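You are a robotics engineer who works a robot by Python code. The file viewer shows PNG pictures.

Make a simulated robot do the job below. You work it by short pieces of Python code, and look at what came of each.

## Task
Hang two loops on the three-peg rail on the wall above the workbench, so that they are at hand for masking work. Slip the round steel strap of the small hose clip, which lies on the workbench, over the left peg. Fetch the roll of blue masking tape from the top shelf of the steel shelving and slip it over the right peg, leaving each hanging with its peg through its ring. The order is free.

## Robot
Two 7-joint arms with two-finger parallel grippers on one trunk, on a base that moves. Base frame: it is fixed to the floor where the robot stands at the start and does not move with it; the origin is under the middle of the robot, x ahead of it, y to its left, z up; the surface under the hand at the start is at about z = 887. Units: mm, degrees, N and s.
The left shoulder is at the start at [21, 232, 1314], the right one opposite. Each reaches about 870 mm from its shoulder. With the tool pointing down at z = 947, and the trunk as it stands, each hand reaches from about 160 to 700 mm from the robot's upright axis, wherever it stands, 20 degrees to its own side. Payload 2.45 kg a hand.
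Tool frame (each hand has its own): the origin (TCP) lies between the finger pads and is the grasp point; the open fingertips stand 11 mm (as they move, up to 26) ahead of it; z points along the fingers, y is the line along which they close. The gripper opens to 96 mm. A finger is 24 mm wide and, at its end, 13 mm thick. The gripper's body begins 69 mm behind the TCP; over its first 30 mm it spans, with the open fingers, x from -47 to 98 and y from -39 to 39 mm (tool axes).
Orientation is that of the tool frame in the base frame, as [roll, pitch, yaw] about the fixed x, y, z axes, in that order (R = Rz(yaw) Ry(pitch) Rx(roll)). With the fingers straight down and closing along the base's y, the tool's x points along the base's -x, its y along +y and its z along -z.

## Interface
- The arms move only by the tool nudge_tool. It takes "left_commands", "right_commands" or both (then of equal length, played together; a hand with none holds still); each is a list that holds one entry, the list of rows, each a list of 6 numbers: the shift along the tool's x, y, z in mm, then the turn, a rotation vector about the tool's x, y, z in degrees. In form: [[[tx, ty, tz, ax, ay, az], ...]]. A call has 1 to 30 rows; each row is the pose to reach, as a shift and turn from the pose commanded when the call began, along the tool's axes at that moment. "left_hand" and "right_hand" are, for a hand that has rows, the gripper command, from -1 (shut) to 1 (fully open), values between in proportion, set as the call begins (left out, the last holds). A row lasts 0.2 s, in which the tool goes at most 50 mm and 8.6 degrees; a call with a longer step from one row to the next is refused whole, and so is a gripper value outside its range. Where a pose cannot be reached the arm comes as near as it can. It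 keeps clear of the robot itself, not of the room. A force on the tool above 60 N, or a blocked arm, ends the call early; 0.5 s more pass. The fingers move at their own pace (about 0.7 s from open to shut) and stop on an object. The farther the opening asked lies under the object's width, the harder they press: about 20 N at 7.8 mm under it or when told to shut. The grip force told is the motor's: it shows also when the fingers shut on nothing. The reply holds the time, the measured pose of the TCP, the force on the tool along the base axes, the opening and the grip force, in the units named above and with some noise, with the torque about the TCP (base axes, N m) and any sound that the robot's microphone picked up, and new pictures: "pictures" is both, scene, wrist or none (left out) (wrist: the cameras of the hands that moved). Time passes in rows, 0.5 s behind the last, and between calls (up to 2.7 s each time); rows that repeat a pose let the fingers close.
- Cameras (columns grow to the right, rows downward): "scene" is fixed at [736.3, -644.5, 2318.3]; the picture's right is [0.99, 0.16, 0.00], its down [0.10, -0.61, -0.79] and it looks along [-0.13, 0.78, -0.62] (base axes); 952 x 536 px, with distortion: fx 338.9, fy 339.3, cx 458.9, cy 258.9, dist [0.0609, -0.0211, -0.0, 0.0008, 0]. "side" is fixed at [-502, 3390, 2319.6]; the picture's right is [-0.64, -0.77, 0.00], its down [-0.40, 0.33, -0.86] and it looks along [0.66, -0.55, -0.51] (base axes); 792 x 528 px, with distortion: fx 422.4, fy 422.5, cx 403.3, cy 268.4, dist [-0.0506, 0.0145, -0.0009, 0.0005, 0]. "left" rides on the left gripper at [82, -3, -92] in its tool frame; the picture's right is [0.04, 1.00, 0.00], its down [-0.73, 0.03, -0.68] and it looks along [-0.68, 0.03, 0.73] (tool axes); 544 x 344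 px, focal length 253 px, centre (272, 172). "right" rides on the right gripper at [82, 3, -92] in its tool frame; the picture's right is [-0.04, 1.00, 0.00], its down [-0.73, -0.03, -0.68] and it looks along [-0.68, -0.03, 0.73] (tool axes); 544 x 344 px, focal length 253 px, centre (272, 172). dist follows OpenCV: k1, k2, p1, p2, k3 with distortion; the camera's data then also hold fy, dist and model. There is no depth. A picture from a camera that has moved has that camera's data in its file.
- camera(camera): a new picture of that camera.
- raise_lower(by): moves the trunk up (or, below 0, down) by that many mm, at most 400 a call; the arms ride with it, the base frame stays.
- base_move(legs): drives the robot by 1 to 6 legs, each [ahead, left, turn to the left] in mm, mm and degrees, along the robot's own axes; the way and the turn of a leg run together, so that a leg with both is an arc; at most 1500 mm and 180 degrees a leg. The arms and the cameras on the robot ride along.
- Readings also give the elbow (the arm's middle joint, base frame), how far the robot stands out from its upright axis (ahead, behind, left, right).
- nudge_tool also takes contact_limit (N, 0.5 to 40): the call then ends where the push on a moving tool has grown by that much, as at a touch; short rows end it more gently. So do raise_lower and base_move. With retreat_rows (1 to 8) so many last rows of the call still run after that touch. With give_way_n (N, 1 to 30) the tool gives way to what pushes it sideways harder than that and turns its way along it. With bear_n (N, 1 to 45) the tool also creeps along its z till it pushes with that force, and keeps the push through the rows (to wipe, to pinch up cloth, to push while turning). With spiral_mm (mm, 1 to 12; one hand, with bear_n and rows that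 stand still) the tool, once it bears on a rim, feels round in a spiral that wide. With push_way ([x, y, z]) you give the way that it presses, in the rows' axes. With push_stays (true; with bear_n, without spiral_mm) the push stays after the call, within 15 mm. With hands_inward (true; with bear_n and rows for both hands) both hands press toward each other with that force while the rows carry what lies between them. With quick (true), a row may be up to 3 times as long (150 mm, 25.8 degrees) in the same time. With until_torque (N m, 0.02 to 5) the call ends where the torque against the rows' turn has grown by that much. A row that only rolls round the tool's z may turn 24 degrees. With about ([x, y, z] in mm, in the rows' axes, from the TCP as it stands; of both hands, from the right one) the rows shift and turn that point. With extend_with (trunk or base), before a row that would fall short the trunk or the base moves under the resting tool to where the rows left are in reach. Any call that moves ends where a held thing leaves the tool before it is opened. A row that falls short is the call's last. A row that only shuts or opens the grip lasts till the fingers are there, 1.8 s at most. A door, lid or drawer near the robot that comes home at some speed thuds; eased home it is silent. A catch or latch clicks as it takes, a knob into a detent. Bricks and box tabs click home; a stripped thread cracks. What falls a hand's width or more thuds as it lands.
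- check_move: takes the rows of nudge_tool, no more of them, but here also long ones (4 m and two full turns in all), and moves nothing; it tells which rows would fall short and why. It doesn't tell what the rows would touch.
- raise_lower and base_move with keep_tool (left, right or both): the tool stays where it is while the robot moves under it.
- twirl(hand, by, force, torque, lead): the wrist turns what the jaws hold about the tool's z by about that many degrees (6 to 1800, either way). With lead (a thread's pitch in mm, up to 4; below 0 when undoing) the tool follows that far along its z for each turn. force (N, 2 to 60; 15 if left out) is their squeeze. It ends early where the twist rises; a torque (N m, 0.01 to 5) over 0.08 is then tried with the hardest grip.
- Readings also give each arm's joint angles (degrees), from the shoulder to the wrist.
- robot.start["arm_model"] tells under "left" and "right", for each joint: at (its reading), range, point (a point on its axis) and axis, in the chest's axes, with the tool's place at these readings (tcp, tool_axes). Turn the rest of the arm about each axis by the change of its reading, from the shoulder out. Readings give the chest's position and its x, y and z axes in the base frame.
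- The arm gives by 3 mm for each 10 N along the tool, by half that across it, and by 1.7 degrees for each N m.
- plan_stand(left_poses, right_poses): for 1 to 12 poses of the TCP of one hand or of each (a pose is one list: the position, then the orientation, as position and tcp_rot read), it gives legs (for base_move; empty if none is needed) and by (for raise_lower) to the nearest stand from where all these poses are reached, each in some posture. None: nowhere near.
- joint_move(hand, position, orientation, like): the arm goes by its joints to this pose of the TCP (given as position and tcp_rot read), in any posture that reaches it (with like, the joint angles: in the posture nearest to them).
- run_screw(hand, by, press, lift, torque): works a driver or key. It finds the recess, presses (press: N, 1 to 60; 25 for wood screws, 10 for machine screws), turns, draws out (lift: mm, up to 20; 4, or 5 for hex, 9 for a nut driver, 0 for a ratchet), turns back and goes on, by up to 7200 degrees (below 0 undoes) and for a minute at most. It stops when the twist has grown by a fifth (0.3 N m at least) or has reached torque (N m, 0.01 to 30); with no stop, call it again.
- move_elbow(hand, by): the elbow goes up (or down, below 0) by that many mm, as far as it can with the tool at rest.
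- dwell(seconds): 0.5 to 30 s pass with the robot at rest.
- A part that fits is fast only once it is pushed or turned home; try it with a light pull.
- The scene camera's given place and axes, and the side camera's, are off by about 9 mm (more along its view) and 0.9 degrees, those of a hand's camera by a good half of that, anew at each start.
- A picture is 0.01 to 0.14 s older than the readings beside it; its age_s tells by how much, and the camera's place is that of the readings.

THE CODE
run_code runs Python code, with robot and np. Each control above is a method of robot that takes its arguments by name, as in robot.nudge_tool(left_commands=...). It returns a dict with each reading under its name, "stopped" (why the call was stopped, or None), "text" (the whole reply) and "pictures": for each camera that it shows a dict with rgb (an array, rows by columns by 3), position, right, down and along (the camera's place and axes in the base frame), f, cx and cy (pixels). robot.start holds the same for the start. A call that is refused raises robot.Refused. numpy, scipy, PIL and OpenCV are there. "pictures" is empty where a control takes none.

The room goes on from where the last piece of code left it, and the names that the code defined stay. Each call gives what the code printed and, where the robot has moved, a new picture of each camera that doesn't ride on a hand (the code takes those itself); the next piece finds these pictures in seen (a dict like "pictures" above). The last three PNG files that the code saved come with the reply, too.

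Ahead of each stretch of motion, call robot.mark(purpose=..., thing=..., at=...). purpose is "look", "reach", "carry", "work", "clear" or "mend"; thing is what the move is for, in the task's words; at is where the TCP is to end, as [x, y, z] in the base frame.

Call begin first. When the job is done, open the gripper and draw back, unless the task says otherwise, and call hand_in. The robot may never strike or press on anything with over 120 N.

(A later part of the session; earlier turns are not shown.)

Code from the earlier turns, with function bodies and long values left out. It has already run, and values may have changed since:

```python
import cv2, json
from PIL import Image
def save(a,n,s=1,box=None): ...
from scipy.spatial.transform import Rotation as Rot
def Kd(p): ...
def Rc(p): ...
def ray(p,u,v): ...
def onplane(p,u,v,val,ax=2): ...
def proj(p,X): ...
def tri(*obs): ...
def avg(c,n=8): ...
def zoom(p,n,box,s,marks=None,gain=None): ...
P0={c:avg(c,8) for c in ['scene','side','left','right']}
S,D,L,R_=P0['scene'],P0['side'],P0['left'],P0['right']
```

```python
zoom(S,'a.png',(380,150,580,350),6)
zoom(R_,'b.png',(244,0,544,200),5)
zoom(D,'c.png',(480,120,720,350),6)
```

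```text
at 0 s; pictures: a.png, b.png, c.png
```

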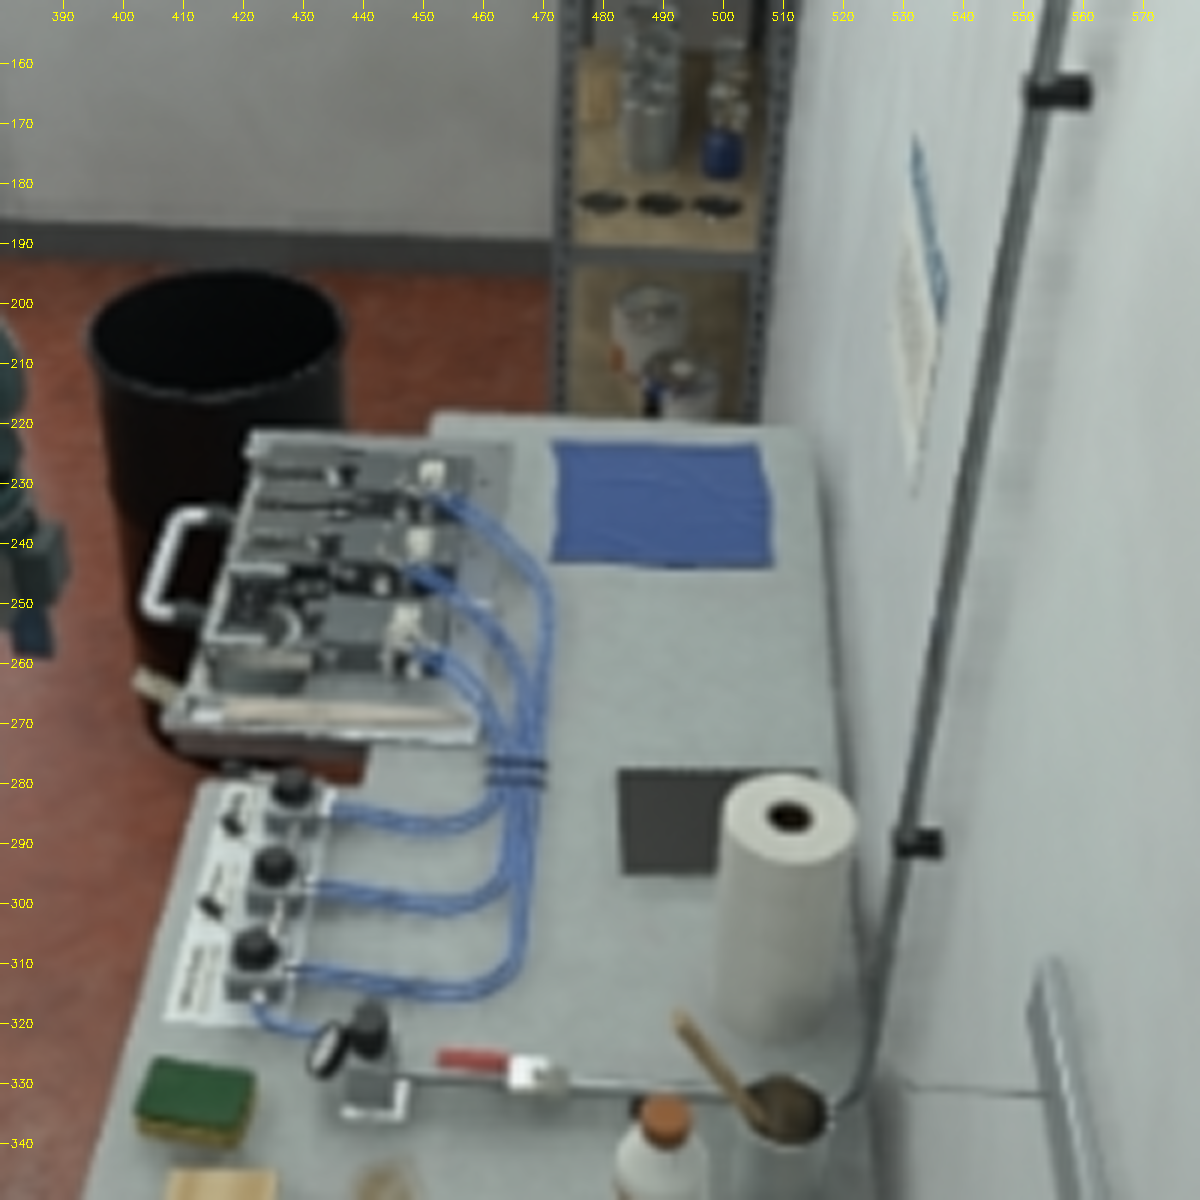

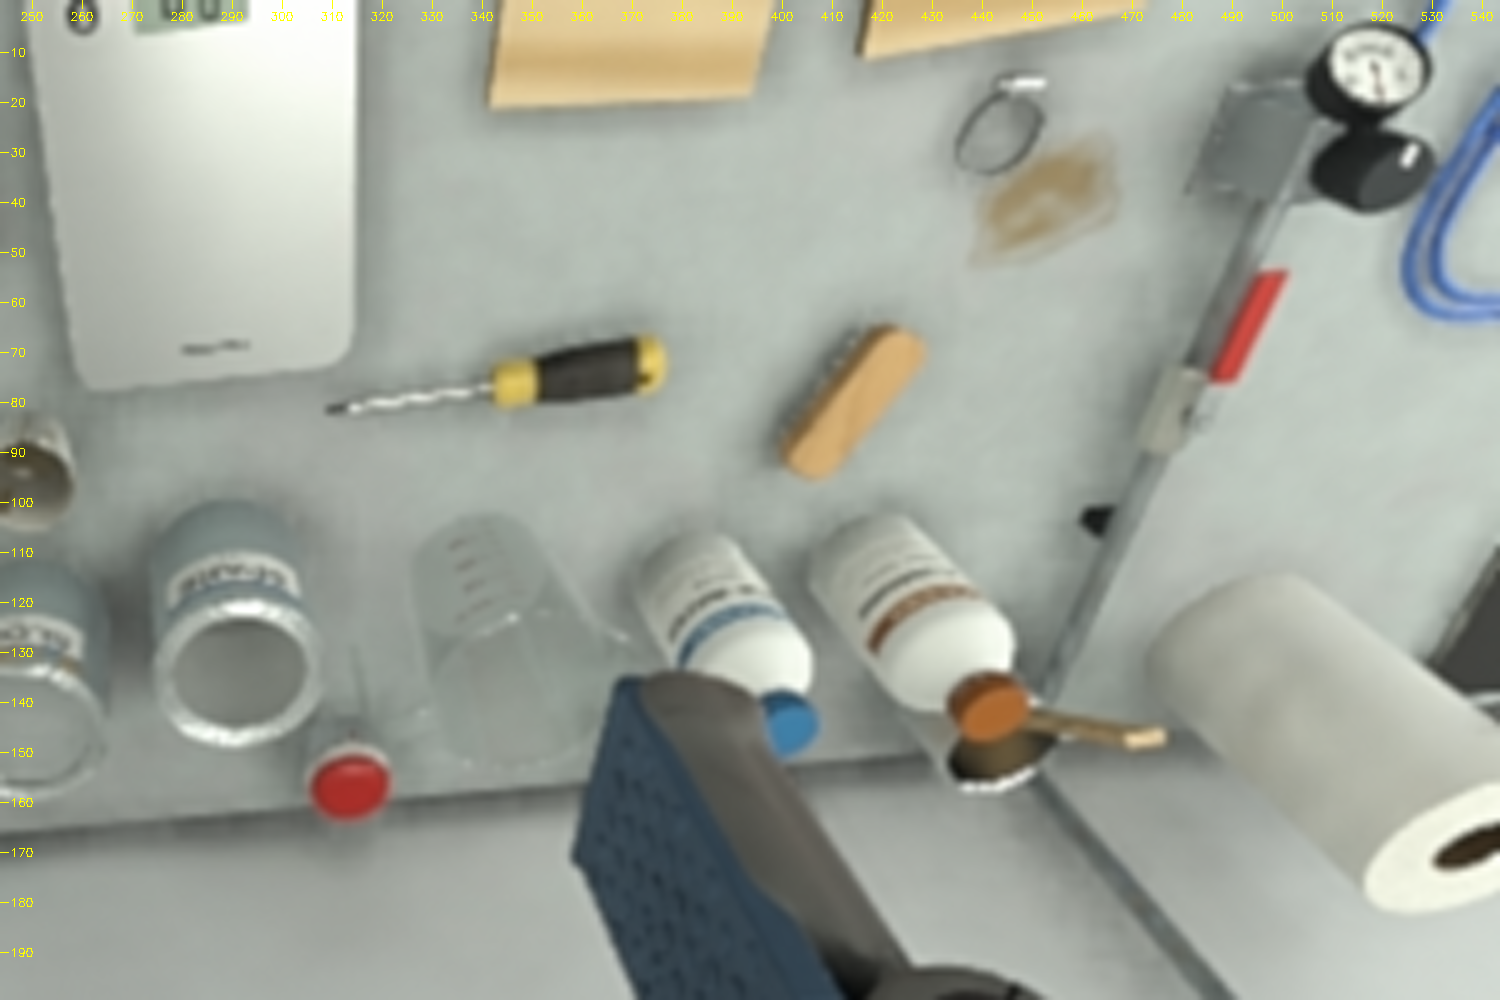

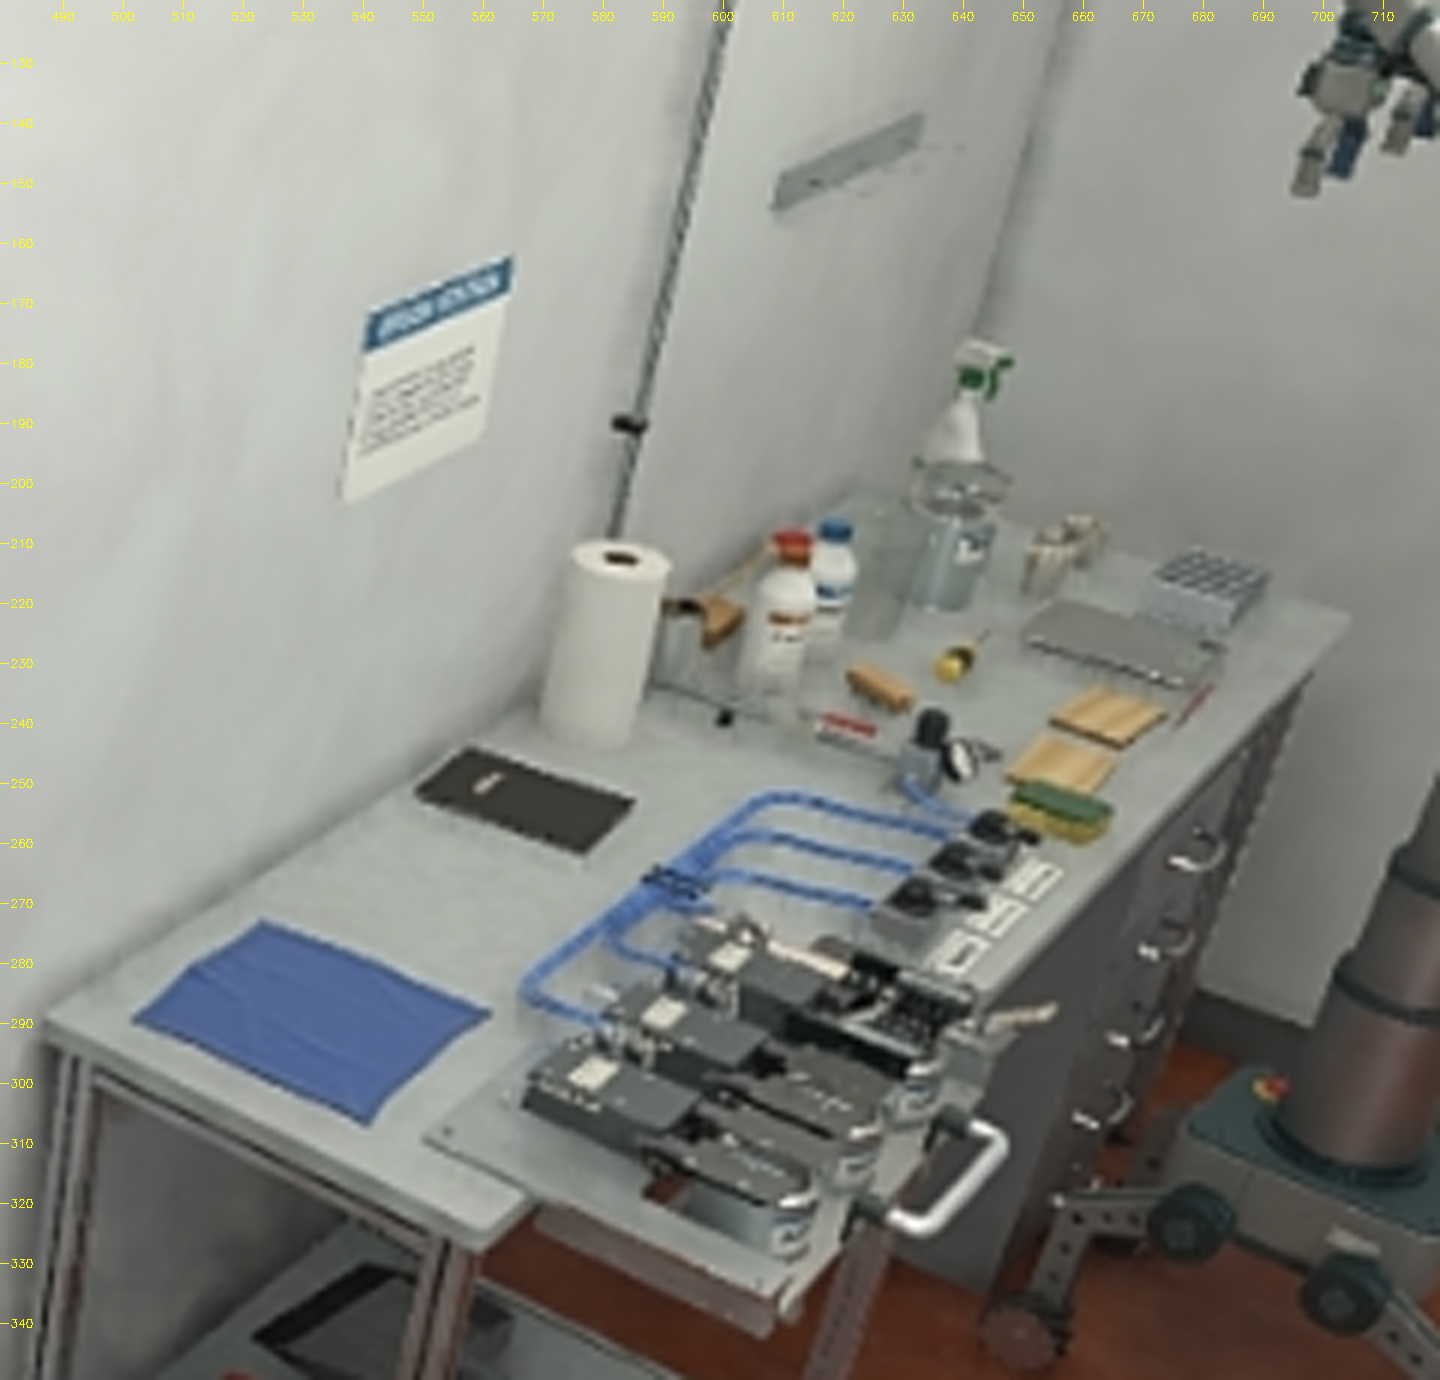

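```python
from scipy.optimize import least_squares
def zoom(p,n,box,s,marks=None,gain=None):
    box=[int(b) for b in box]; H,W=p['rgb'].shape[:2]; box=[max(0,box[0]),max(0,box[1]),min(W,box[2]),min(H,box[3])]
    a=np.asarray(p['rgb'],float)[box[1]:box[3],box[0]:box[2]]
    if gain: 
        lo,hi=np.percentile(a,[0.2,99.8]); a=(a-lo)/(hi-lo)*255
    a=np.clip(cv2.resize(a,None,fx=s,fy=s,interpolation=cv2.INTER_CUBIC),0,255).astype(np.uint8).copy()
    st=10 if s>=5 else (20 if s>=3 else 50)
    for u in range((box[0]//st+1)*st,box[2],st):
        x=int((u-box[0])*s); cv2.line(a,(x,0),(x,8),(255,255,0),1); cv2.putText(a,str(u),(x-12,20),0,.38,(255,255,0),1)
    for v in range((box[1]//st+1)*st,box[3],st):
        y=int((v-box[1])*s); cv2.line(a,(0,y),(8,y),(255,255,0),1); cv2.putText(a,str(v),(10,y+4),0,.38,(255,255,0),1)
    if marks is not None:
        for u,v in np.atleast_2d(marks):
            cv2.circle(a,(int(round((u-box[0])*s)),int(round((v-box[1])*s))),2,(255,0,0),-1)
    Image.fromarray(a).save(n); print(n,box,s)
def Z(x0,y0,s): return lambda x,y:(x0+x/s,y0+y/s)
s1=Z(360,300,5);s2=Z(380,150,6);s3=Z(510,300,6);s4=Z(460,45,12)
l1=Z(0,0,5);l2=Z(264,0,5);l3=Z(70,275,6);l0=Z(0,0,2);r1=Z(244,0,5);d1=Z(480,120,6);d2=Z(40,200,3)
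LM={
'w1a':dict(S=s1(277,555),L=l1(1133,104),R=r1(490,107),D=d1(1099,687)),
'w1b':dict(S=s1(317,402),L=l1(1390,120),R=r1(752,95),D=d1(1050,720)),
'w2a':dict(S=s1(315,350),L=l2(175,94),R=r1(863,58)),
'w2b':dict(S=s1(331,225),L=l2(440,71),D=d1(1006,774)),
'sdtip':dict(S=s1(455,679),L=l1(1032,395),R=r1(325,410)),
'red':dict(S=s1(803,668),L=l1(1106,775),R=r1(350,788)),
'blue':dict(S=s1(654,291),L=l2(116,745),R=r1(789,727),D=d1(836,524)),
'or':dict(S=s1(655,179),L=l2(315,742),R=r1(994,712)),
'can':dict(S=s1(590,714),L=l1(915,648),R=r1(238,673)),
'logo':dict(S=s1(378,760),L=l1(899,320),R=r1(216,347)),
'lever':dict(S=s1(465,131),L=l2(580,338),R=r1(1274,271),D=d1(878,729)),
'brush':dict(S=s1(514,317),L=l2(223,433),R=r1(855,402),D=d1(881,683)),
'nb1':dict(S=s2(622,875),L=l2(915,527),D=d1(636,801)),
'nb2':dict(S=s2(617,769),L=l2(1146,511),D=d1(585,853)),
'nb3':dict(S=s2(819,770),L=l2(1016,754),D=d1(414,793)),
'nb4':dict(L=l2(823,769),D=d1(467,747)),
'towel':dict(S=s2(789,817),R=r1(1475,845),D=d1(621,558)),
'clamp':dict(S=s2(918,843),L=l0(753,452),R=l0(1002,437),D=d1(629,424)),
'cl1':dict(S=s2(551,440),D=d1(369,1127)),
'cl2':dict(S=s2(757,445),D=d1(131,1019)),
'cl3':dict(S=s2(775,567),D=d1(262,920)),
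'cl4':dict(S=s2(551,562),D=d1(493,1014)),
'sh1':dict(S=s4(182,508),D=d2(1104,232)),
'sh2':dict(S=s4(720,512),D=d2(888,115)),
'sh3':dict(S=s4(222,268),D=d2(153,716)),
'sh4':dict(S=s4(675,268),D=d2(57,438)),
'wcap':dict(S=s4(499,218),D=d2(813,97)),
'sg1':dict(S=s2(915,131),D=d1(368,311)),
'sg2':dict(S=s2(948,288),D=d1(513,256)),
'sg3':dict(S=s2(914,497),D=d1(482,436),L=l0(1016,498)),
'Rb':dict(S=s3(374,745),L=l3(281,181)),
'Rt':dict(S=s3(163,714),L=l3(163,122)),
'Lt':dict(S=s3(120,177),L=l3(940,113)),
'ra1':dict(S=s3(419,928),L=l3(62,247),D=d1(923,115)),
'ra2':dict(S=s3(400,980),L=l3(126,120)),
'ra3':dict(S=s3(247,110),L=l3(1164,110),D=d1(777,212)),
'clip':dict(S=s1(377,276),L=l2(327,180),R=r1(1000,132)),
}
C0=dict(S=S,D=D,L=L,R=R_)
def adj(p,x):
    q=dict(p); M=Rot.from_rotvec(np.radians(x[3:6])).as_matrix(); Rn=M@Rc(p)
    q['position']=p['position']+Rc(p).T@x[:3]; q['right'],q['down'],q['along']=Rn; return q
names=list(LM); X0=np.array([tri(*[(C0[c],*uv) for c,uv in LM[n].items()])[0] for n in names])
sig=dict(S=[5,5,9,.55,.55,.55],D=[5,5,9,.55,.55,.55],L=[3,3,5,.3,.3,.3],R=[3,3,5,.3,.3,.3])
def res(x,pr=False):
    C={c:adj(C0[c],x[6*i:6*i+6]) for i,c in enumerate('SDLR')}; X=dict(zip(names,x[24:].reshape(-1,3)));r=[]
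    for i,c in enumerate('SDLR'): r+=list(x[6*i:6*i+6]/sig[c])
    for n in names:
        for c,uv in LM[n].items():
            e=proj(C[c],X[n])-uv; r+=list(e/.5)
            if pr and np.abs(e).max()>.8: print('  ',n,c,e)
    for n,z in dict(cl1=888,cl2=888,cl3=888,cl4=888,clip=893,sdtip=890).items(): r.append((X[n][2]-z)/2.5)
    for a,b in [('sh1','sh2'),('sh1','sh3'),('sh1','sh4'),('Rt','Lt'),('ra2','ra3'),('sg1','sg2')]: r.append((X[a][2]-X[b][2])/2)
    return np.array(r)
sol=least_squares(res,np.r_[np.zeros(24),X0.ravel()],loss='soft_l1',x_scale='jac')
res(sol.x,True); print(np.round(sol.x[:24].reshape(4,6),2).tolist())
CAL={c:sol.x[6*i:6*i+6] for i,c in enumerate(['scene','side','left','right'])}
XL=dict(zip(names,sol.x[24:].reshape(-1,3)))
for n in names: print(n,XL[n])
Sa,Da,La,Ra=[adj(P0[c],CAL[c]) for c in ['scene','side','left','right']]
```

```text
[[3.31, 6.68, -5.0, 0.7, -0.23, -0.78], [0.06, 3.27, 2.21, -0.11, 0.05, -0.59], [0.06, 0.58, -0.45, 0.25, -0.03, 0.09], [0.82, -0.77, -3.73, -0.31, -0.42, -0.57]]
w1a [436.7  46.4 896.6]
w1b [437.7 186.9 898.4]
w2a [423.4 242.2 896.4]
w2b [406.7 382.3 898.1]
sdtip [603.4 -31.3 891.2]
red [874.6  -3.  939.2]
blue [ 734.8  229.5 1069.4]
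or [ 728.4  348.8 1069. ]
can [ 714.8  -94.5 1016.2]
logo [ 555.5 -102.   903.9]
lever [527.2 483.9 942.8]
brush [605.3 292.3 912.7]
nb1 [661.2 777.4 893.3]
nb2 [642.  927.3 893.6]
nb3 [848.  955.6 895. ]
nb4 [868.2 809.9 896.5]
towel [ 808.7  643.4 1115.8]
clamp [ 900.1  509.5 1224.9]
cl1 [ 497.3 1550.7  888.3]
cl2 [ 761.8 1576.5  888.2]
cl3 [ 793.3 1316.2  887.9]
cl4 [ 529.  1288.6  888. ]
sh1 [ 381.4 2644.2 1593.8]
sh2 [ 773.5 2671.3 1593.8]
sh3 [ 325.6 3540.6 1594.3]
sh4 [ 719.2 3567.8 1593.3]
wcap [ 592.1 2859.3 1745.4]
sg1 [ 874.6 1163.9 1505.7]
sg2 [ 894.7  867.4 1505.2]
sg3 [ 893.2  867.5 1299.1]
Rb [ 954.3 -196.6 1443.3]
Rt [ 866.3 -202.7 1453.4]
Lt [ 853.4   85.3 1451.5]
ra1 [ 958.3 -275.5 1466.8]
ra2 [ 959.8 -275.3 1418. ]
ra3 [ 930.1  170.3 1418.7]
clip [463.4 333.2 892.2]
at 0 s; pictures: none, as the robot has not moved
```

```python
th=np.radians(3.8); ex=np.array([np.cos(th),np.sin(th),0]); ey=np.array([-np.sin(th),np.cos(th),0]); ez=np.array([0,0,1.])
W=np.array([ex,ey,ez])
def w(X): return np.array(X)@W.T
b,e=tri((Sa,*s2(216,335)),(Da,584.5,436));print('bin',b,w(b),e)
for uv in [s2(88,340),s2(345,330),s2(216,270),s2(216,400)]: print(onplane(Sa,*uv,b[2]))
for uv in [(536,420),(633,452),(570,398),(595,475)]: print(onplane(Da,*uv,b[2]))
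print('bench edge',[w(onplane(Sa,*uv,887)) for uv in [s1(0,838),s1(235,0),s2(200,783)]], w(onplane(Da,*d1(1352,616),887)))
print('handle',tri((Sa,*s2(185,516)),(Da,*d1(920,1225))),tri((Sa,*s2(152,607)),(Da,*d1(1002,1140))),tri((Sa,*s2(135,680)),(Da,*d1(1056,1010))))
print('far wall',[w(onplane(Sa,*uv,0)) for uv in [(259,187),(380,193),(470,196)]])
print('back wall',[w(onplane(Sa,*uv,0)) for uv in [(0,405),(100,320),(190,247)]])
print('right wall',[w(onplane(Da,*uv,0)) for uv in [(680,293),(792,337)]])
print('wheels',[onplane(Da,*uv,50) for uv in [(650,343),(709,371),(728,349)]])
for n in ['sh1','sh2','sh3','sh4','Rb','Rt','Lt','ra1','ra3','sg1','clip']: print(n,w(XL[n]))
zoom(Da,'a.png',(160,330,240,395),12)
zoom(Sa,'b.png',(0,100,500,536),2)
```

```text
bin [ -80.  2019.1  730.4] [  54.  2019.9  730.4] [3. 3.]
[-268.4 1977.6  730.4]
[ 117.5 2062.5  730.4]
[-128.3 2223.3  730.4]
[ -30.6 1835.4  730.4]
[ 110.5 2107.2  730.4]
[-263.4 1935.7  730.4]
[  80.4 1872.   730.4]
[-211.5 2157.   730.4]
bench edge [array([ 268.2, -206.3,  887. ]), array([265.4, 668.5, 887. ]), array([270.6, 837.9, 887. ])] [ 271.  -486.8  887. ]
handle (array([  77.8, 1310.8,  895.7]), array([0.1, 0.1])) (array([  86.7, 1126.7,  896.8]), array([1.3, 1.3])) (array([126.2, 942.2, 943.6]), array([0.2, 0.2]))
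far wall [array([-2614.6,  3629.4,     0. ]), array([-818.3, 3595.1,    0. ]), array([ 476.2, 3599. ,    0. ])]
back wall [array([-2640.4,   309.5,     0. ]), array([-2620.8,  1096.2,     0. ]), array([-2588.9,  2165.4,     0. ])]
right wall [array([ 309.3, -858.9,    0. ]), array([-595.8, -820.5,    0. ])]
wheels [array([218.8, 212.2,  50. ]), array([-217.9,  197.6,   50. ]), array([-230.9, -190. ,   50. ])]
sh1 [ 555.8 2613.1 1593.8]
sh2 [ 948.9 2614.2 1593.8]
sh3 [ 559.5 3511.2 1594.3]
sh4 [ 954.1 3512.3 1593.3]
Rb [ 939.2 -259.4 1443.3]
Rt [ 850.9 -259.7 1453.4]
Lt [ 857.2   28.6 1451.5]
ra1 [ 937.9 -338.4 1466.8]
ra3 [ 939.3  108.3 1418.7]
sg1 [ 949.8 1103.3 1505.7]
clip [484.4 301.7 892.2]
a.png [160, 330, 240, 395] 12
b.png [0, 100, 500, 536] 2
at 0 s; pictures: a.png, b.png
```

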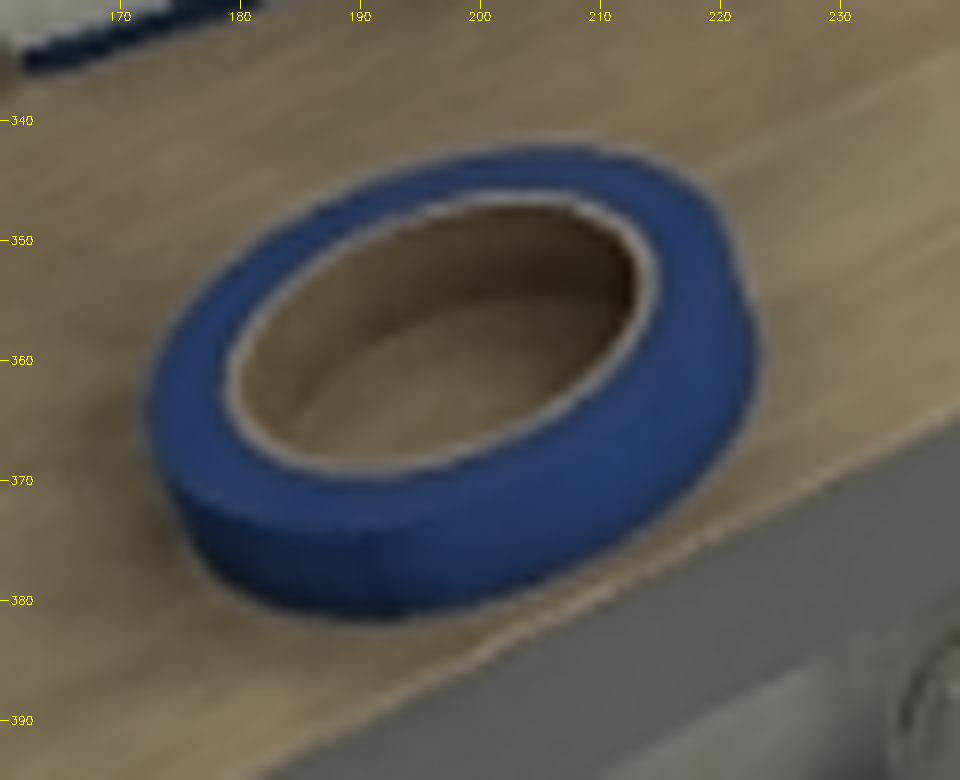

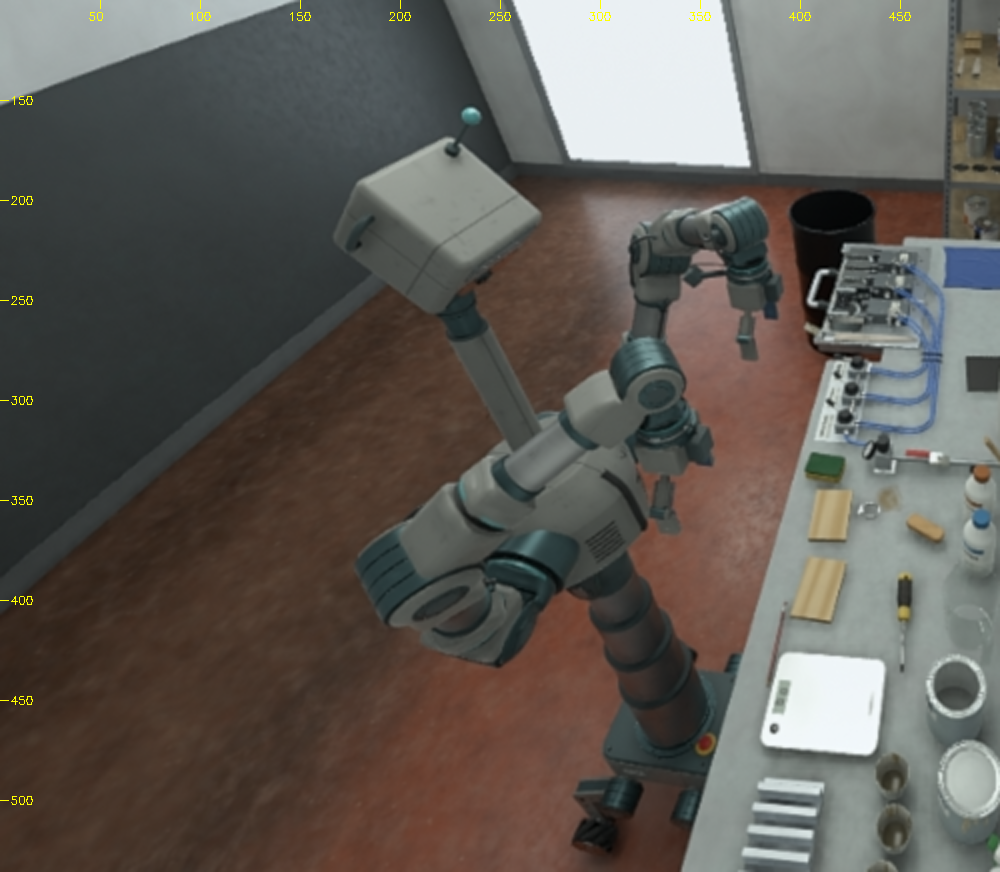

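```python
def fitcirc(P):
    P=np.array(P)[:,:2];A=np.c_[2*P,np.ones(len(P))];s=np.linalg.lstsq(A,(P**2).sum(1),rcond=None)[0]
    r=np.sqrt(s[2]+s[0]**2+s[1]**2);return s[:2],r,np.linalg.norm(P-s[:2],axis=1)-r
t1=Z(160,330,12)
inner=[(238,380),(290,295),(400,225),(520,200),(615,222),(638,275),(590,370),(500,432),(370,467),(275,445)]
outer=[(145,410),(185,315),(300,215),(420,163),(550,143),(660,165),(715,210),(230,510),(350,528)]
bot=[(230,585),(370,622),(500,600),(620,540),(720,450),(760,360)]
for z in [1613,1618,1624]:
    print(z,fitcirc([onplane(Da,*t1(*q),z) for q in inner]),fitcirc([onplane(Da,*t1(*q),z) for q in outer]))
print(fitcirc([onplane(Da,*t1(*q),1594) for q in bot]))
print('shelf edge',[w(onplane(Da,*t1(*q),1594)) for q in [(255,778),(958,415)]])
print('box',[w(onplane(Da,*d2(*q),1594)) for q in [(366,409),(599,330)]])
```

```text
1613 (array([ 411. , 3295.1]), np.float64(38.67275828393152), array([ 0.2, -1.2, -0.3,  0.5,  1.3, -0.5, -1.2, -0.3,  1. ,  0.4])) (array([ 411.2, 3294.7]), np.float64(56.45074030457422), array([ 0.2, -0.7, -0. ,  0.4,  0.5, -0.2, -0.5, -0.3,  0.6]))
1618 (array([ 404.5, 3295.8]), np.float64(38.39756886798803), array([ 0.2, -1.2, -0.3,  0.5,  1.3, -0.5, -1.2, -0.3,  1. ,  0.4])) (array([ 404.7, 3295.4]), np.float64(56.04904549537567), array([ 0.2, -0.7, -0. ,  0.4,  0.5, -0.2, -0.5, -0.3,  0.6]))
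1624 (array([ 396.7, 3296.6]), np.float64(38.0673415685895), array([ 0.2, -1.2, -0.3,  0.5,  1.3, -0.5, -1.2, -0.3,  1. ,  0.4])) (array([ 396.9, 3296.2]), np.float64(55.567011724183494), array([ 0.2, -0.6, -0. ,  0.4,  0.5, -0.2, -0.5, -0.3,  0.5]))
(array([ 403.1, 3296.1]), np.float64(55.59272027080573), array([-0.4,  0.4,  0.6, -0.6, -0.5,  0.5]))
shelf edge [array([ 553. , 3330.1, 1594. ]), array([ 553.2, 3188.2, 1594. ])]
box [array([ 801.7, 3294.8, 1594. ]), array([ 767.9, 3087.6, 1594. ])]
at 0 s; pictures: none, as the robot has not moved
```

```python
AM=robot.start['arm_model']
def fk(hand,q,full=False):
    m=AM[hand]; Rm=np.eye(3); t=np.zeros(3); pts=[]
    for i in range(7):
        a=np.array(m['axis'][i]);a=a/np.linalg.norm(a); p=np.array(m['point'][i])
        pts.append(Rm@p+t)
        Ri=Rot.from_rotvec(a*np.radians(q[i]-m['at'][i])).as_matrix()
        t=t+Rm@(p-Ri@p); Rm=Rm@Ri
    X=Rm@np.array(m['tcp'])+t; Rt=Rm@np.array(m['tool_axes']).T
    return (X,Rt,np.array(pts)) if full else (X,Rt)
def RPY(Rm): return list(Rot.from_matrix(Rm).as_euler('xyz',degrees=True))
def RM(rpy): return Rot.from_euler('xyz',rpy,degrees=True).as_matrix()
def Rz(a): return Rot.from_euler('z',a,degrees=True).as_matrix()
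def Ry(a): return Rot.from_euler('y',a,degrees=True).as_matrix()
def Rx(a): return Rot.from_euler('x',a,degrees=True).as_matrix()
DOWN=np.diag([-1.,1,-1])
def tool(yaw,up,roll=0): return Rz(yaw)@Ry(-up)@DOWN@Rz(roll)
def pose(X,Rm): return [float(v) for v in list(X)+RPY(Rm)]
import warnings; warnings.filterwarnings('ignore')
print(fk('left',[0,0,0,0,0,0,0],True)); print(fk('right',[0,0,0,0,0,0,0],True))
for x in [840,860,880,900]:
    X=np.array([x,28.6,1430])@W
    print(x,X,robot.plan_stand(left_poses=[pose(X,tool(0,89))])['text'])
    X=np.array([x,-259.5-47,1410])@W
    print(x,X,robot.plan_stand(right_poses=[pose(X,tool(3,89))])['text'])
print(robot.plan_stand(left_poses=[pose([463,333,912],tool(0,0))]))
zoom(Da,'a.png',(620,220,760,390),7,gain=1)
```

```text
(array([  18.8,  232.5, -865.2]), array([[-1.,  0.,  0.],
       [ 0.,  1.,  0.],
       [-0.,  0., -1.]]), array([[  16.7,  161.4,    1.3],
       [  16.7,  232.4,    1.3],
       [  16.9,  232.3, -101.6],
       [  47.9,  232.3, -341.8],
       [  17.7,  232.3, -443.2],
       [  18.3,  232.4, -658.6],
       [  18.4,  232.4, -713.6]]))
(array([  18.8, -232.5, -865.5]), array([[-1., -0.,  0.],
       [-0.,  1., -0.],
       [-0.,  0., -1.]]), array([[  16.7, -161.4,    1.2],
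       [  16.7, -232.4,    1.2],
       [  16.9, -232.4, -101.8],
       [  48. , -232.5, -342. ],
       [  17.8, -232.5, -443.5],
       [  18.3, -232.4, -658.9],
       [  18.5, -232.5, -713.9]]))
840 [ 836.3   84.2 1430. ] legs: [[75.0, 150.0, 0.0], [0.0, 0.0, -30.0]]
by: 0.0
840 [ 858.5 -250.2 1410. ] legs: [[0.0, 75.0, 0.0], [0.0, 0.0, 60.0]]
by: 0.0
860 [ 856.2   85.5 1430. ] legs: [[75.0, 150.0, 0.0], [0.0, 0.0, -30.0]]
by: 0.0
860 [ 878.4 -248.8 1410. ] legs: [[0.0, 75.0, 0.0], [0.0, 0.0, 60.0]]
by: 0.0
880 [ 876.2   86.9 1430. ] legs: [[75.0, 150.0, 0.0], [0.0, 0.0, -30.0]]
by: 0.0
880 [ 898.4 -247.5 1410. ] legs: [[0.0, 75.0, 0.0], [0.0, 0.0, 60.0]]
by: 0.0
900 [ 896.1   88.2 1430. ] legs: [[75.0, 150.0, 0.0], [0.0, 0.0, -30.0]]
by: 0.0
900 [ 918.3 -246.2 1410. ] legs: [[0.0, -75.0, 0.0], [0.0, 0.0, 90.0]]
by: 0.0
{'stopped': None, 'text': 'legs: []\nby: 0.0', 'legs': [], 'by': 0.0, 'pictures': {}}
a.png [620, 220, 760, 390] 7
at 0 s; pictures: scene, side, a.png
```

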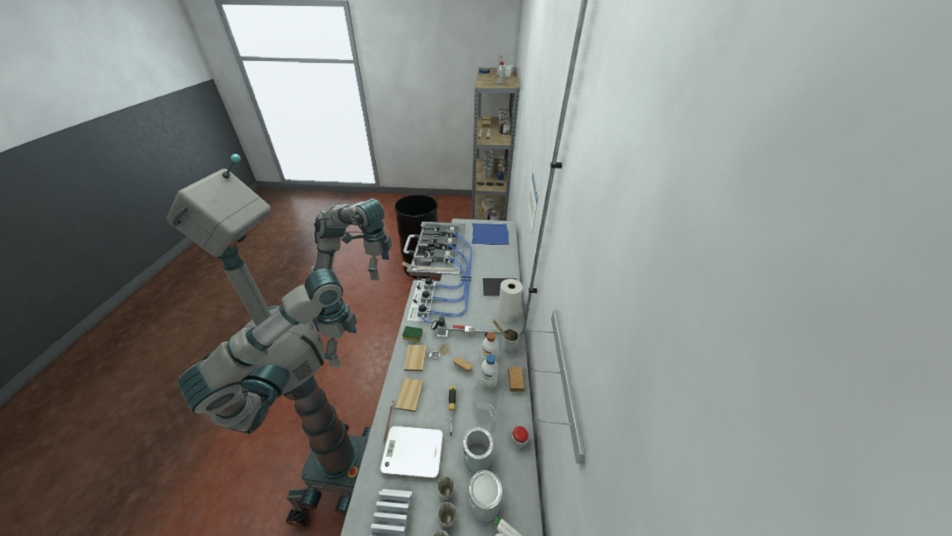

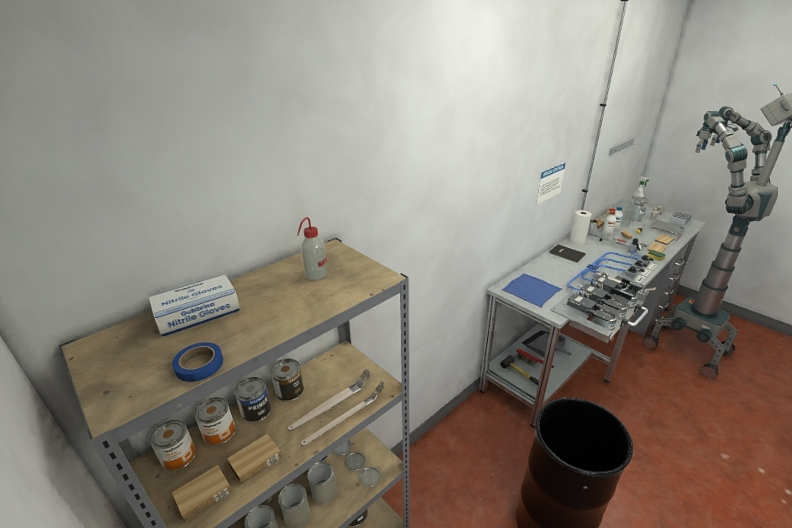

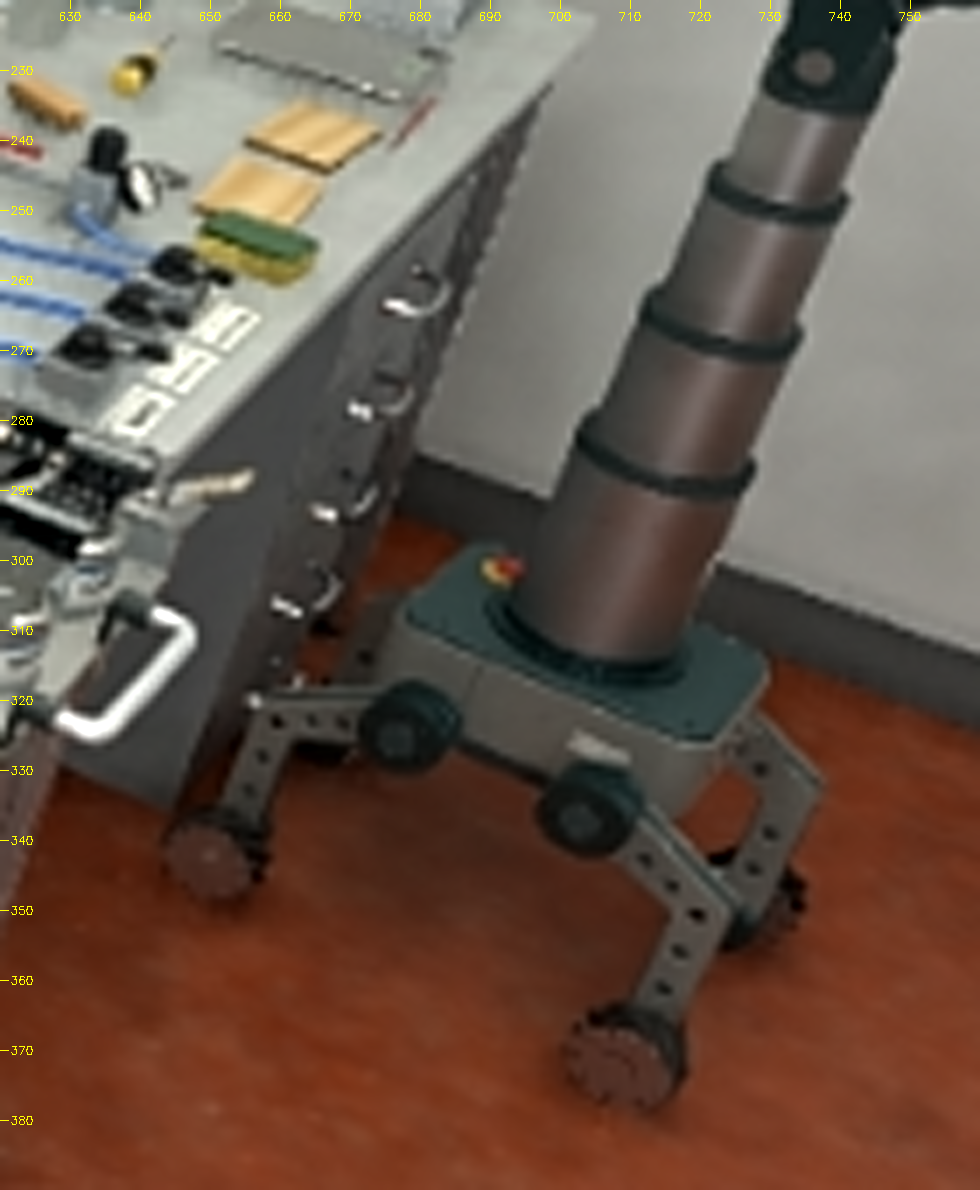

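```python
d3=Z(620,220,7); d4=Z(470,100,3)
print('cab corner',onplane(Da,*d3(175,808),0),w(onplane(Da,*d3(175,808),0)),w(onplane(Da,*d3(60,765),0)))
print('cab far',w(onplane(Da,*d3(330,635),0)))
print('legs',[w(onplane(Da,*d4(*q),0)) for q in [(411,846),(188,978),(37,876)]])
for z in [60,70]: print('wheels',[onplane(Da,*d3(*q),z) for q in [(210,857),(619,1067)]])
print('wheel bottom',[onplane(Da,*d3(*q),0) for q in [(203,895),(607,1106)]])
o,d=ray(Da,*d3(410,310))
for y in [-20,-60,-100,-140]:
    print(y,[w(o)+w(ray(Da,*d3(*q))[1])*(y-w(o)[1])/w(ray(Da,*d3(*q))[1])[1] for q in [(420,310),(388,303),(305,612),(275,603)]])
def grid(xs,ys,zs): return np.array([[x,y,z] for x in xs for y in ys for z in zs],float)@W
zoom(Da,'a.png',(590,220,760,400),6,marks=proj(Da,np.r_[grid([330],[110],range(0,850,50)),grid([330],range(-490,110,50),[0])]),gain=1)
```

```text
cab corner [306.1  75.7   0. ] [310.4  55.2   0. ] [443.4  71.8   0. ]
cab far [ 298.5 -456.3    0. ]
legs [array([306.8, 809.5,   0. ]), array([ 481.3, 1545.4,    0. ]), array([ 897.7, 1544.4,    0. ])]
wheels [array([218.7, 219.1,  60. ]), array([-221.7,  231.3,   60. ])]
wheels [array([215.5, 233.2,  70. ]), array([-222.9,  245.3,   70. ])]
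wheel bottom [array([213.5, 209.3,   0. ]), array([-226.8,  221.4,    0. ])]
-20 [array([264.9, -20. , 687.4]), array([296.7, -20. , 683.1]), array([266.5, -20. , 277.2]), array([299.2, -20. , 273.4])]
-60 [array([271.2, -60. , 668.4]), array([303.4, -60. , 664.1]), array([272.8, -60. , 253.5]), array([305.9, -60. , 249.7])]
-100 [array([ 277.5, -100. ,  649.4]), array([ 310.1, -100. ,  645.1]), array([ 279.1, -100. ,  229.7]), array([ 312.6, -100. ,  225.9])]
-140 [array([ 283.8, -140. ,  630.5]), array([ 316.7, -140. ,  626.1]), array([ 285.4, -140. ,  206. ]), array([ 319.2, -140. ,  202.1])]
a.png [590, 220, 760, 400] 6
at 0 s; pictures: a.png
```

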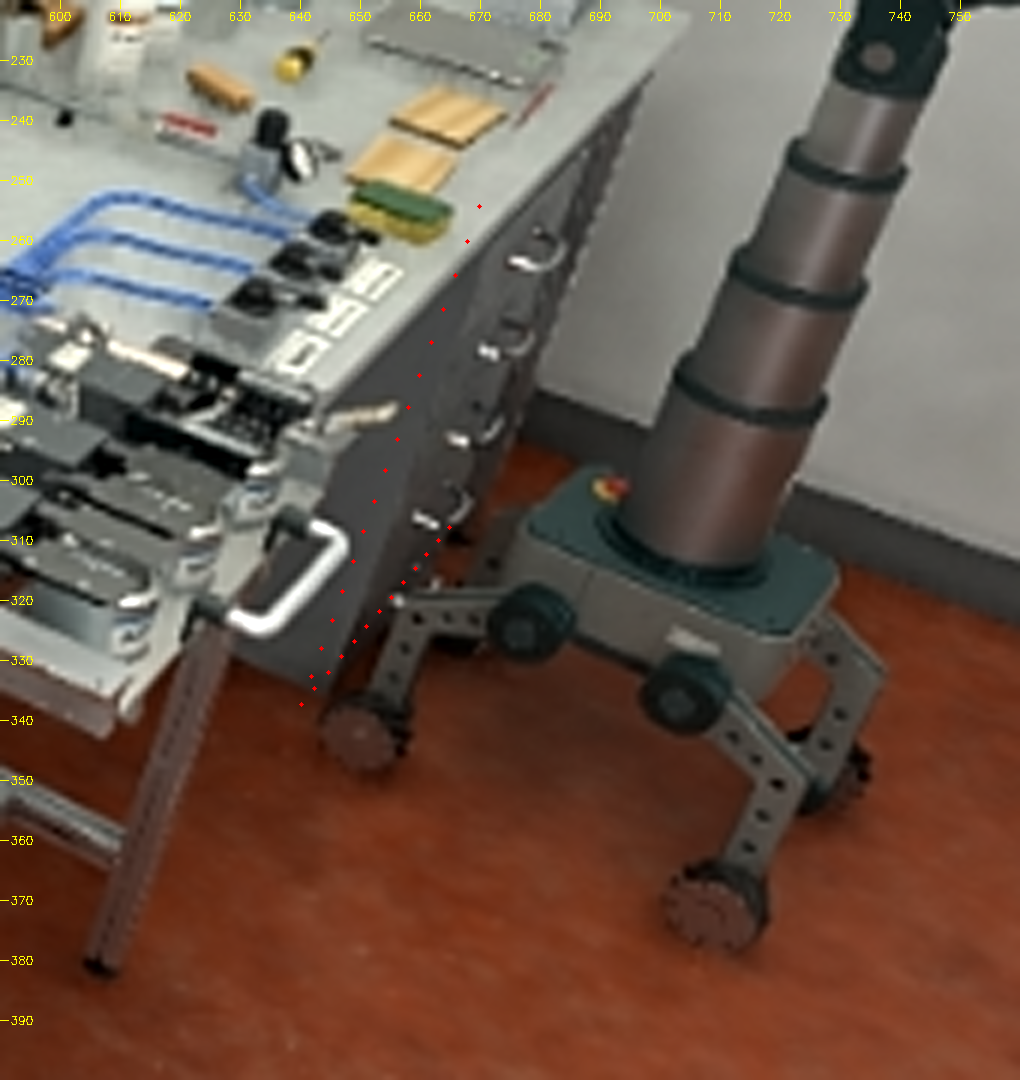

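```python
from scipy.spatial.transform import Slerp
from scipy.interpolate import CubicSpline, PchipInterpolator
ST=dict(robot.start)
def upd(r,show=True):
    for k,v in r.items():
        if k!='pictures': ST[k]=v
    if show: print(r['text'])
    return r
def cur(h): return np.array(ST[h+'_position'],float),RM(ST[h+'_tcp_rot'])
def row(P,Rm,X,Rt): return [float(v) for v in np.r_[Rm.T@(np.array(X)-P),np.degrees(Rot.from_matrix(Rm.T@Rt).as_rotvec())]]
def bez(pts,s):
    pts=[np.array(p,float) for p in pts]
    while len(pts)>1: pts=[a*(1-s)+b*s for a,b in zip(pts,pts[1:])]
    return pts[0]
def path(h,ctrl,Rt=None,v=45,wv=7.5,rot=(0,1),n=None,hold=0,start=None):
    # Bezier through control points, eased at both ends
    P,Rm=start or cur(h); Rt=Rm if Rt is None else Rt
    ss=np.linspace(0,1,401); Xs=np.array([bez([P]+list(ctrl),s) for s in ss])
    rv=Rot.from_matrix(Rm.T@Rt).as_rotvec(); fr=np.clip((ss-rot[0])/(rot[1]-rot[0]),0,1)
    c=np.r_[0,np.cumsum(np.maximum(np.linalg.norm(np.diff(Xs,axis=0),axis=1)/v,np.diff(fr)*np.degrees(np.linalg.norm(rv))/wv)+1e-9)]
    N=n or int(np.ceil(c[-1]+2))
    wt=np.array([min(1,(i+1)/3,(N-i)/3) for i in range(N)]); tt=np.cumsum(wt)/wt.sum()*c[-1]
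    rows=[]
    for t in tt:
        s=np.interp(t,c,ss); f=np.interp(s,ss,fr)
        rows.append(row(P,Rm,bez([P]+list(ctrl),s),Rm@Rot.from_rotvec(rv*f).as_matrix()))
    return rows+[rows[-1]]*hold
def g(wd): return wd/48-1
def go(h,rows,grip=None,**k):
    a={h+'_commands':[rows]}
    if grip is not None: a[h+'_hand']=float(g(grip))
    return upd(robot.nudge_tool(**a,**k))
def chk(h,rows): print(len(rows),robot.check_move(**{h+'_commands':[rows]})['text'])
def cam(c,n=4): return adj(avg(c,n),CAL[c])
rows=path('left',[[463,333,1250],[463,333,975]],tool(0,0))
chk('left',rows)
P,Rm=cur('left')
chk('left',rows+[row(P,Rm,[463,333,910],tool(0,0)),row(P,Rm,[463,333,1050],tool(0,0)),row(P,Rm,[520,320,1250],tool(15,45)),row(P,Rm,[580,280,1430],tool(33,90)),row(P,Rm,[725,345,1430],tool(33,90))])
```

```text
17 every row is in reach
22 every row is in reach
at 0 s; pictures: scene, side
```

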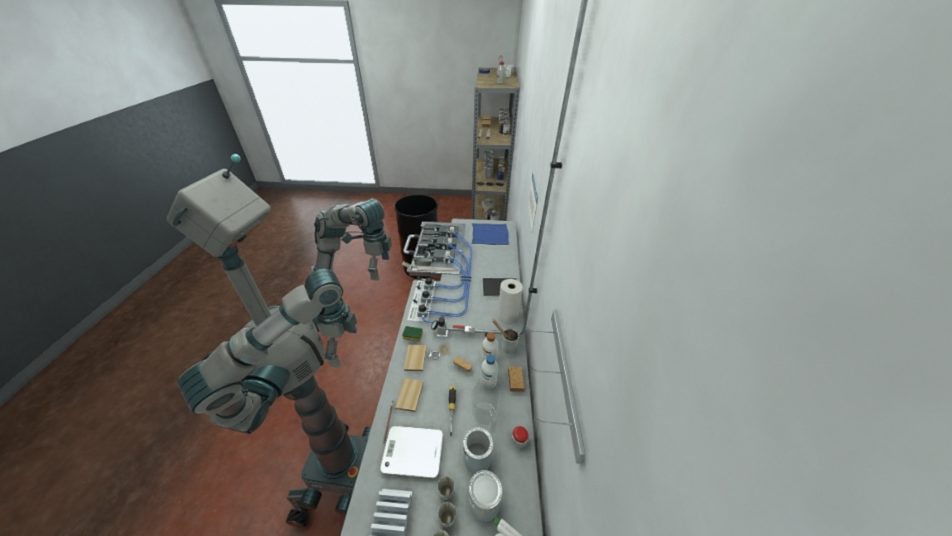

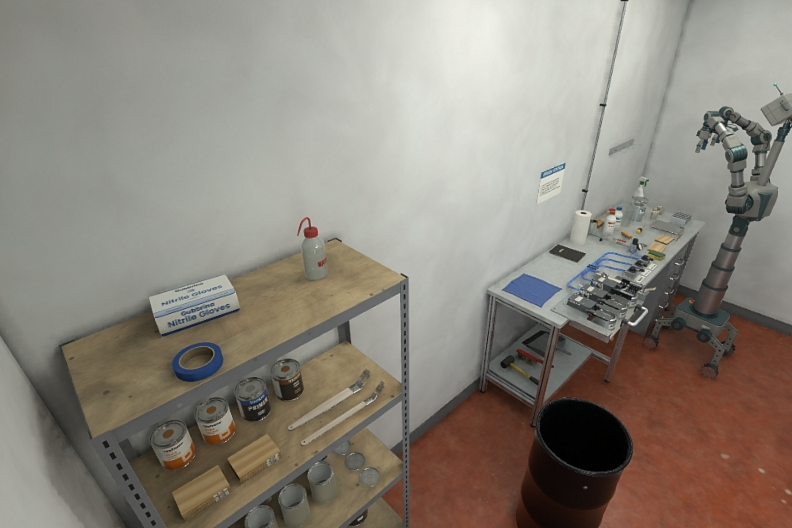

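```python
robot.mark(purpose='reach',thing='small hose clip',at=[463,333,911])
r=go('left',path('left',[[463,333,1250],[463,333,965]],tool(0,0)),grip=64)
L1=cam('left')
zoom(L1,'a.png',(0,0,544,344),2,marks=proj(L1,XL['clip']))
u,v=proj(L1,XL['clip']); zoom(L1,'b.png',(u-60,v-60,u+60,v+50),8)
```

```text
t: 4.5
left_position: [461.6, 331.6, 963.7]
left_tcp_rot: [-179.9, 0.0, -179.9]
left_contact_force: [-0.9, 0.1, 0.5]
left_wrist_torque: [0.01, -0.03, 0.03]
left_gripper_width: 63.9
left_grasp_force: 0.1
left_joint angles: [95.9, 56.1, -121.9, 100.3, -91.8, 62.6, -136.2]
left_elbow: [234.2, 500.1, 1317.1]
right_position: [353.8, -147.8, 1580.6]
right_tcp_rot: [180.0, 0.0, 180.0]
right_contact_force: [-0.7, -0.2, 0.5]
right_wrist_torque: [-0.02, 0.01, 0.03]
right_gripper_width: 96.2
right_grasp_force: 0.2
right_joint angles: [164.0, 18.7, -125.7, 67.6, -26.7, 115.2, -139.3]
right_elbow: [130.8, -318.4, 1631.2]
left joints allow a turn about the tool's z of: [30.0, -310.0]
trunk travel left (down, up): [-480.0, 86.0]
robot x, y, heading: [-1.3, -3.0, 0.1]
stands out: [516.0, 288.0, 584.0, 399.0]
chest position: [5.1, 2.8, 1312.3]
chest axes: [[1.0, 0.0, -0.0066], [0.0, 1.0, -0.0014], [0.0066, 0.0014, 1.0]]
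a.png [0, 0, 544, 344] 2
b.png [214, 38, 334, 148] 8
at 5 s; pictures: scene, side, a.png, b.png
```

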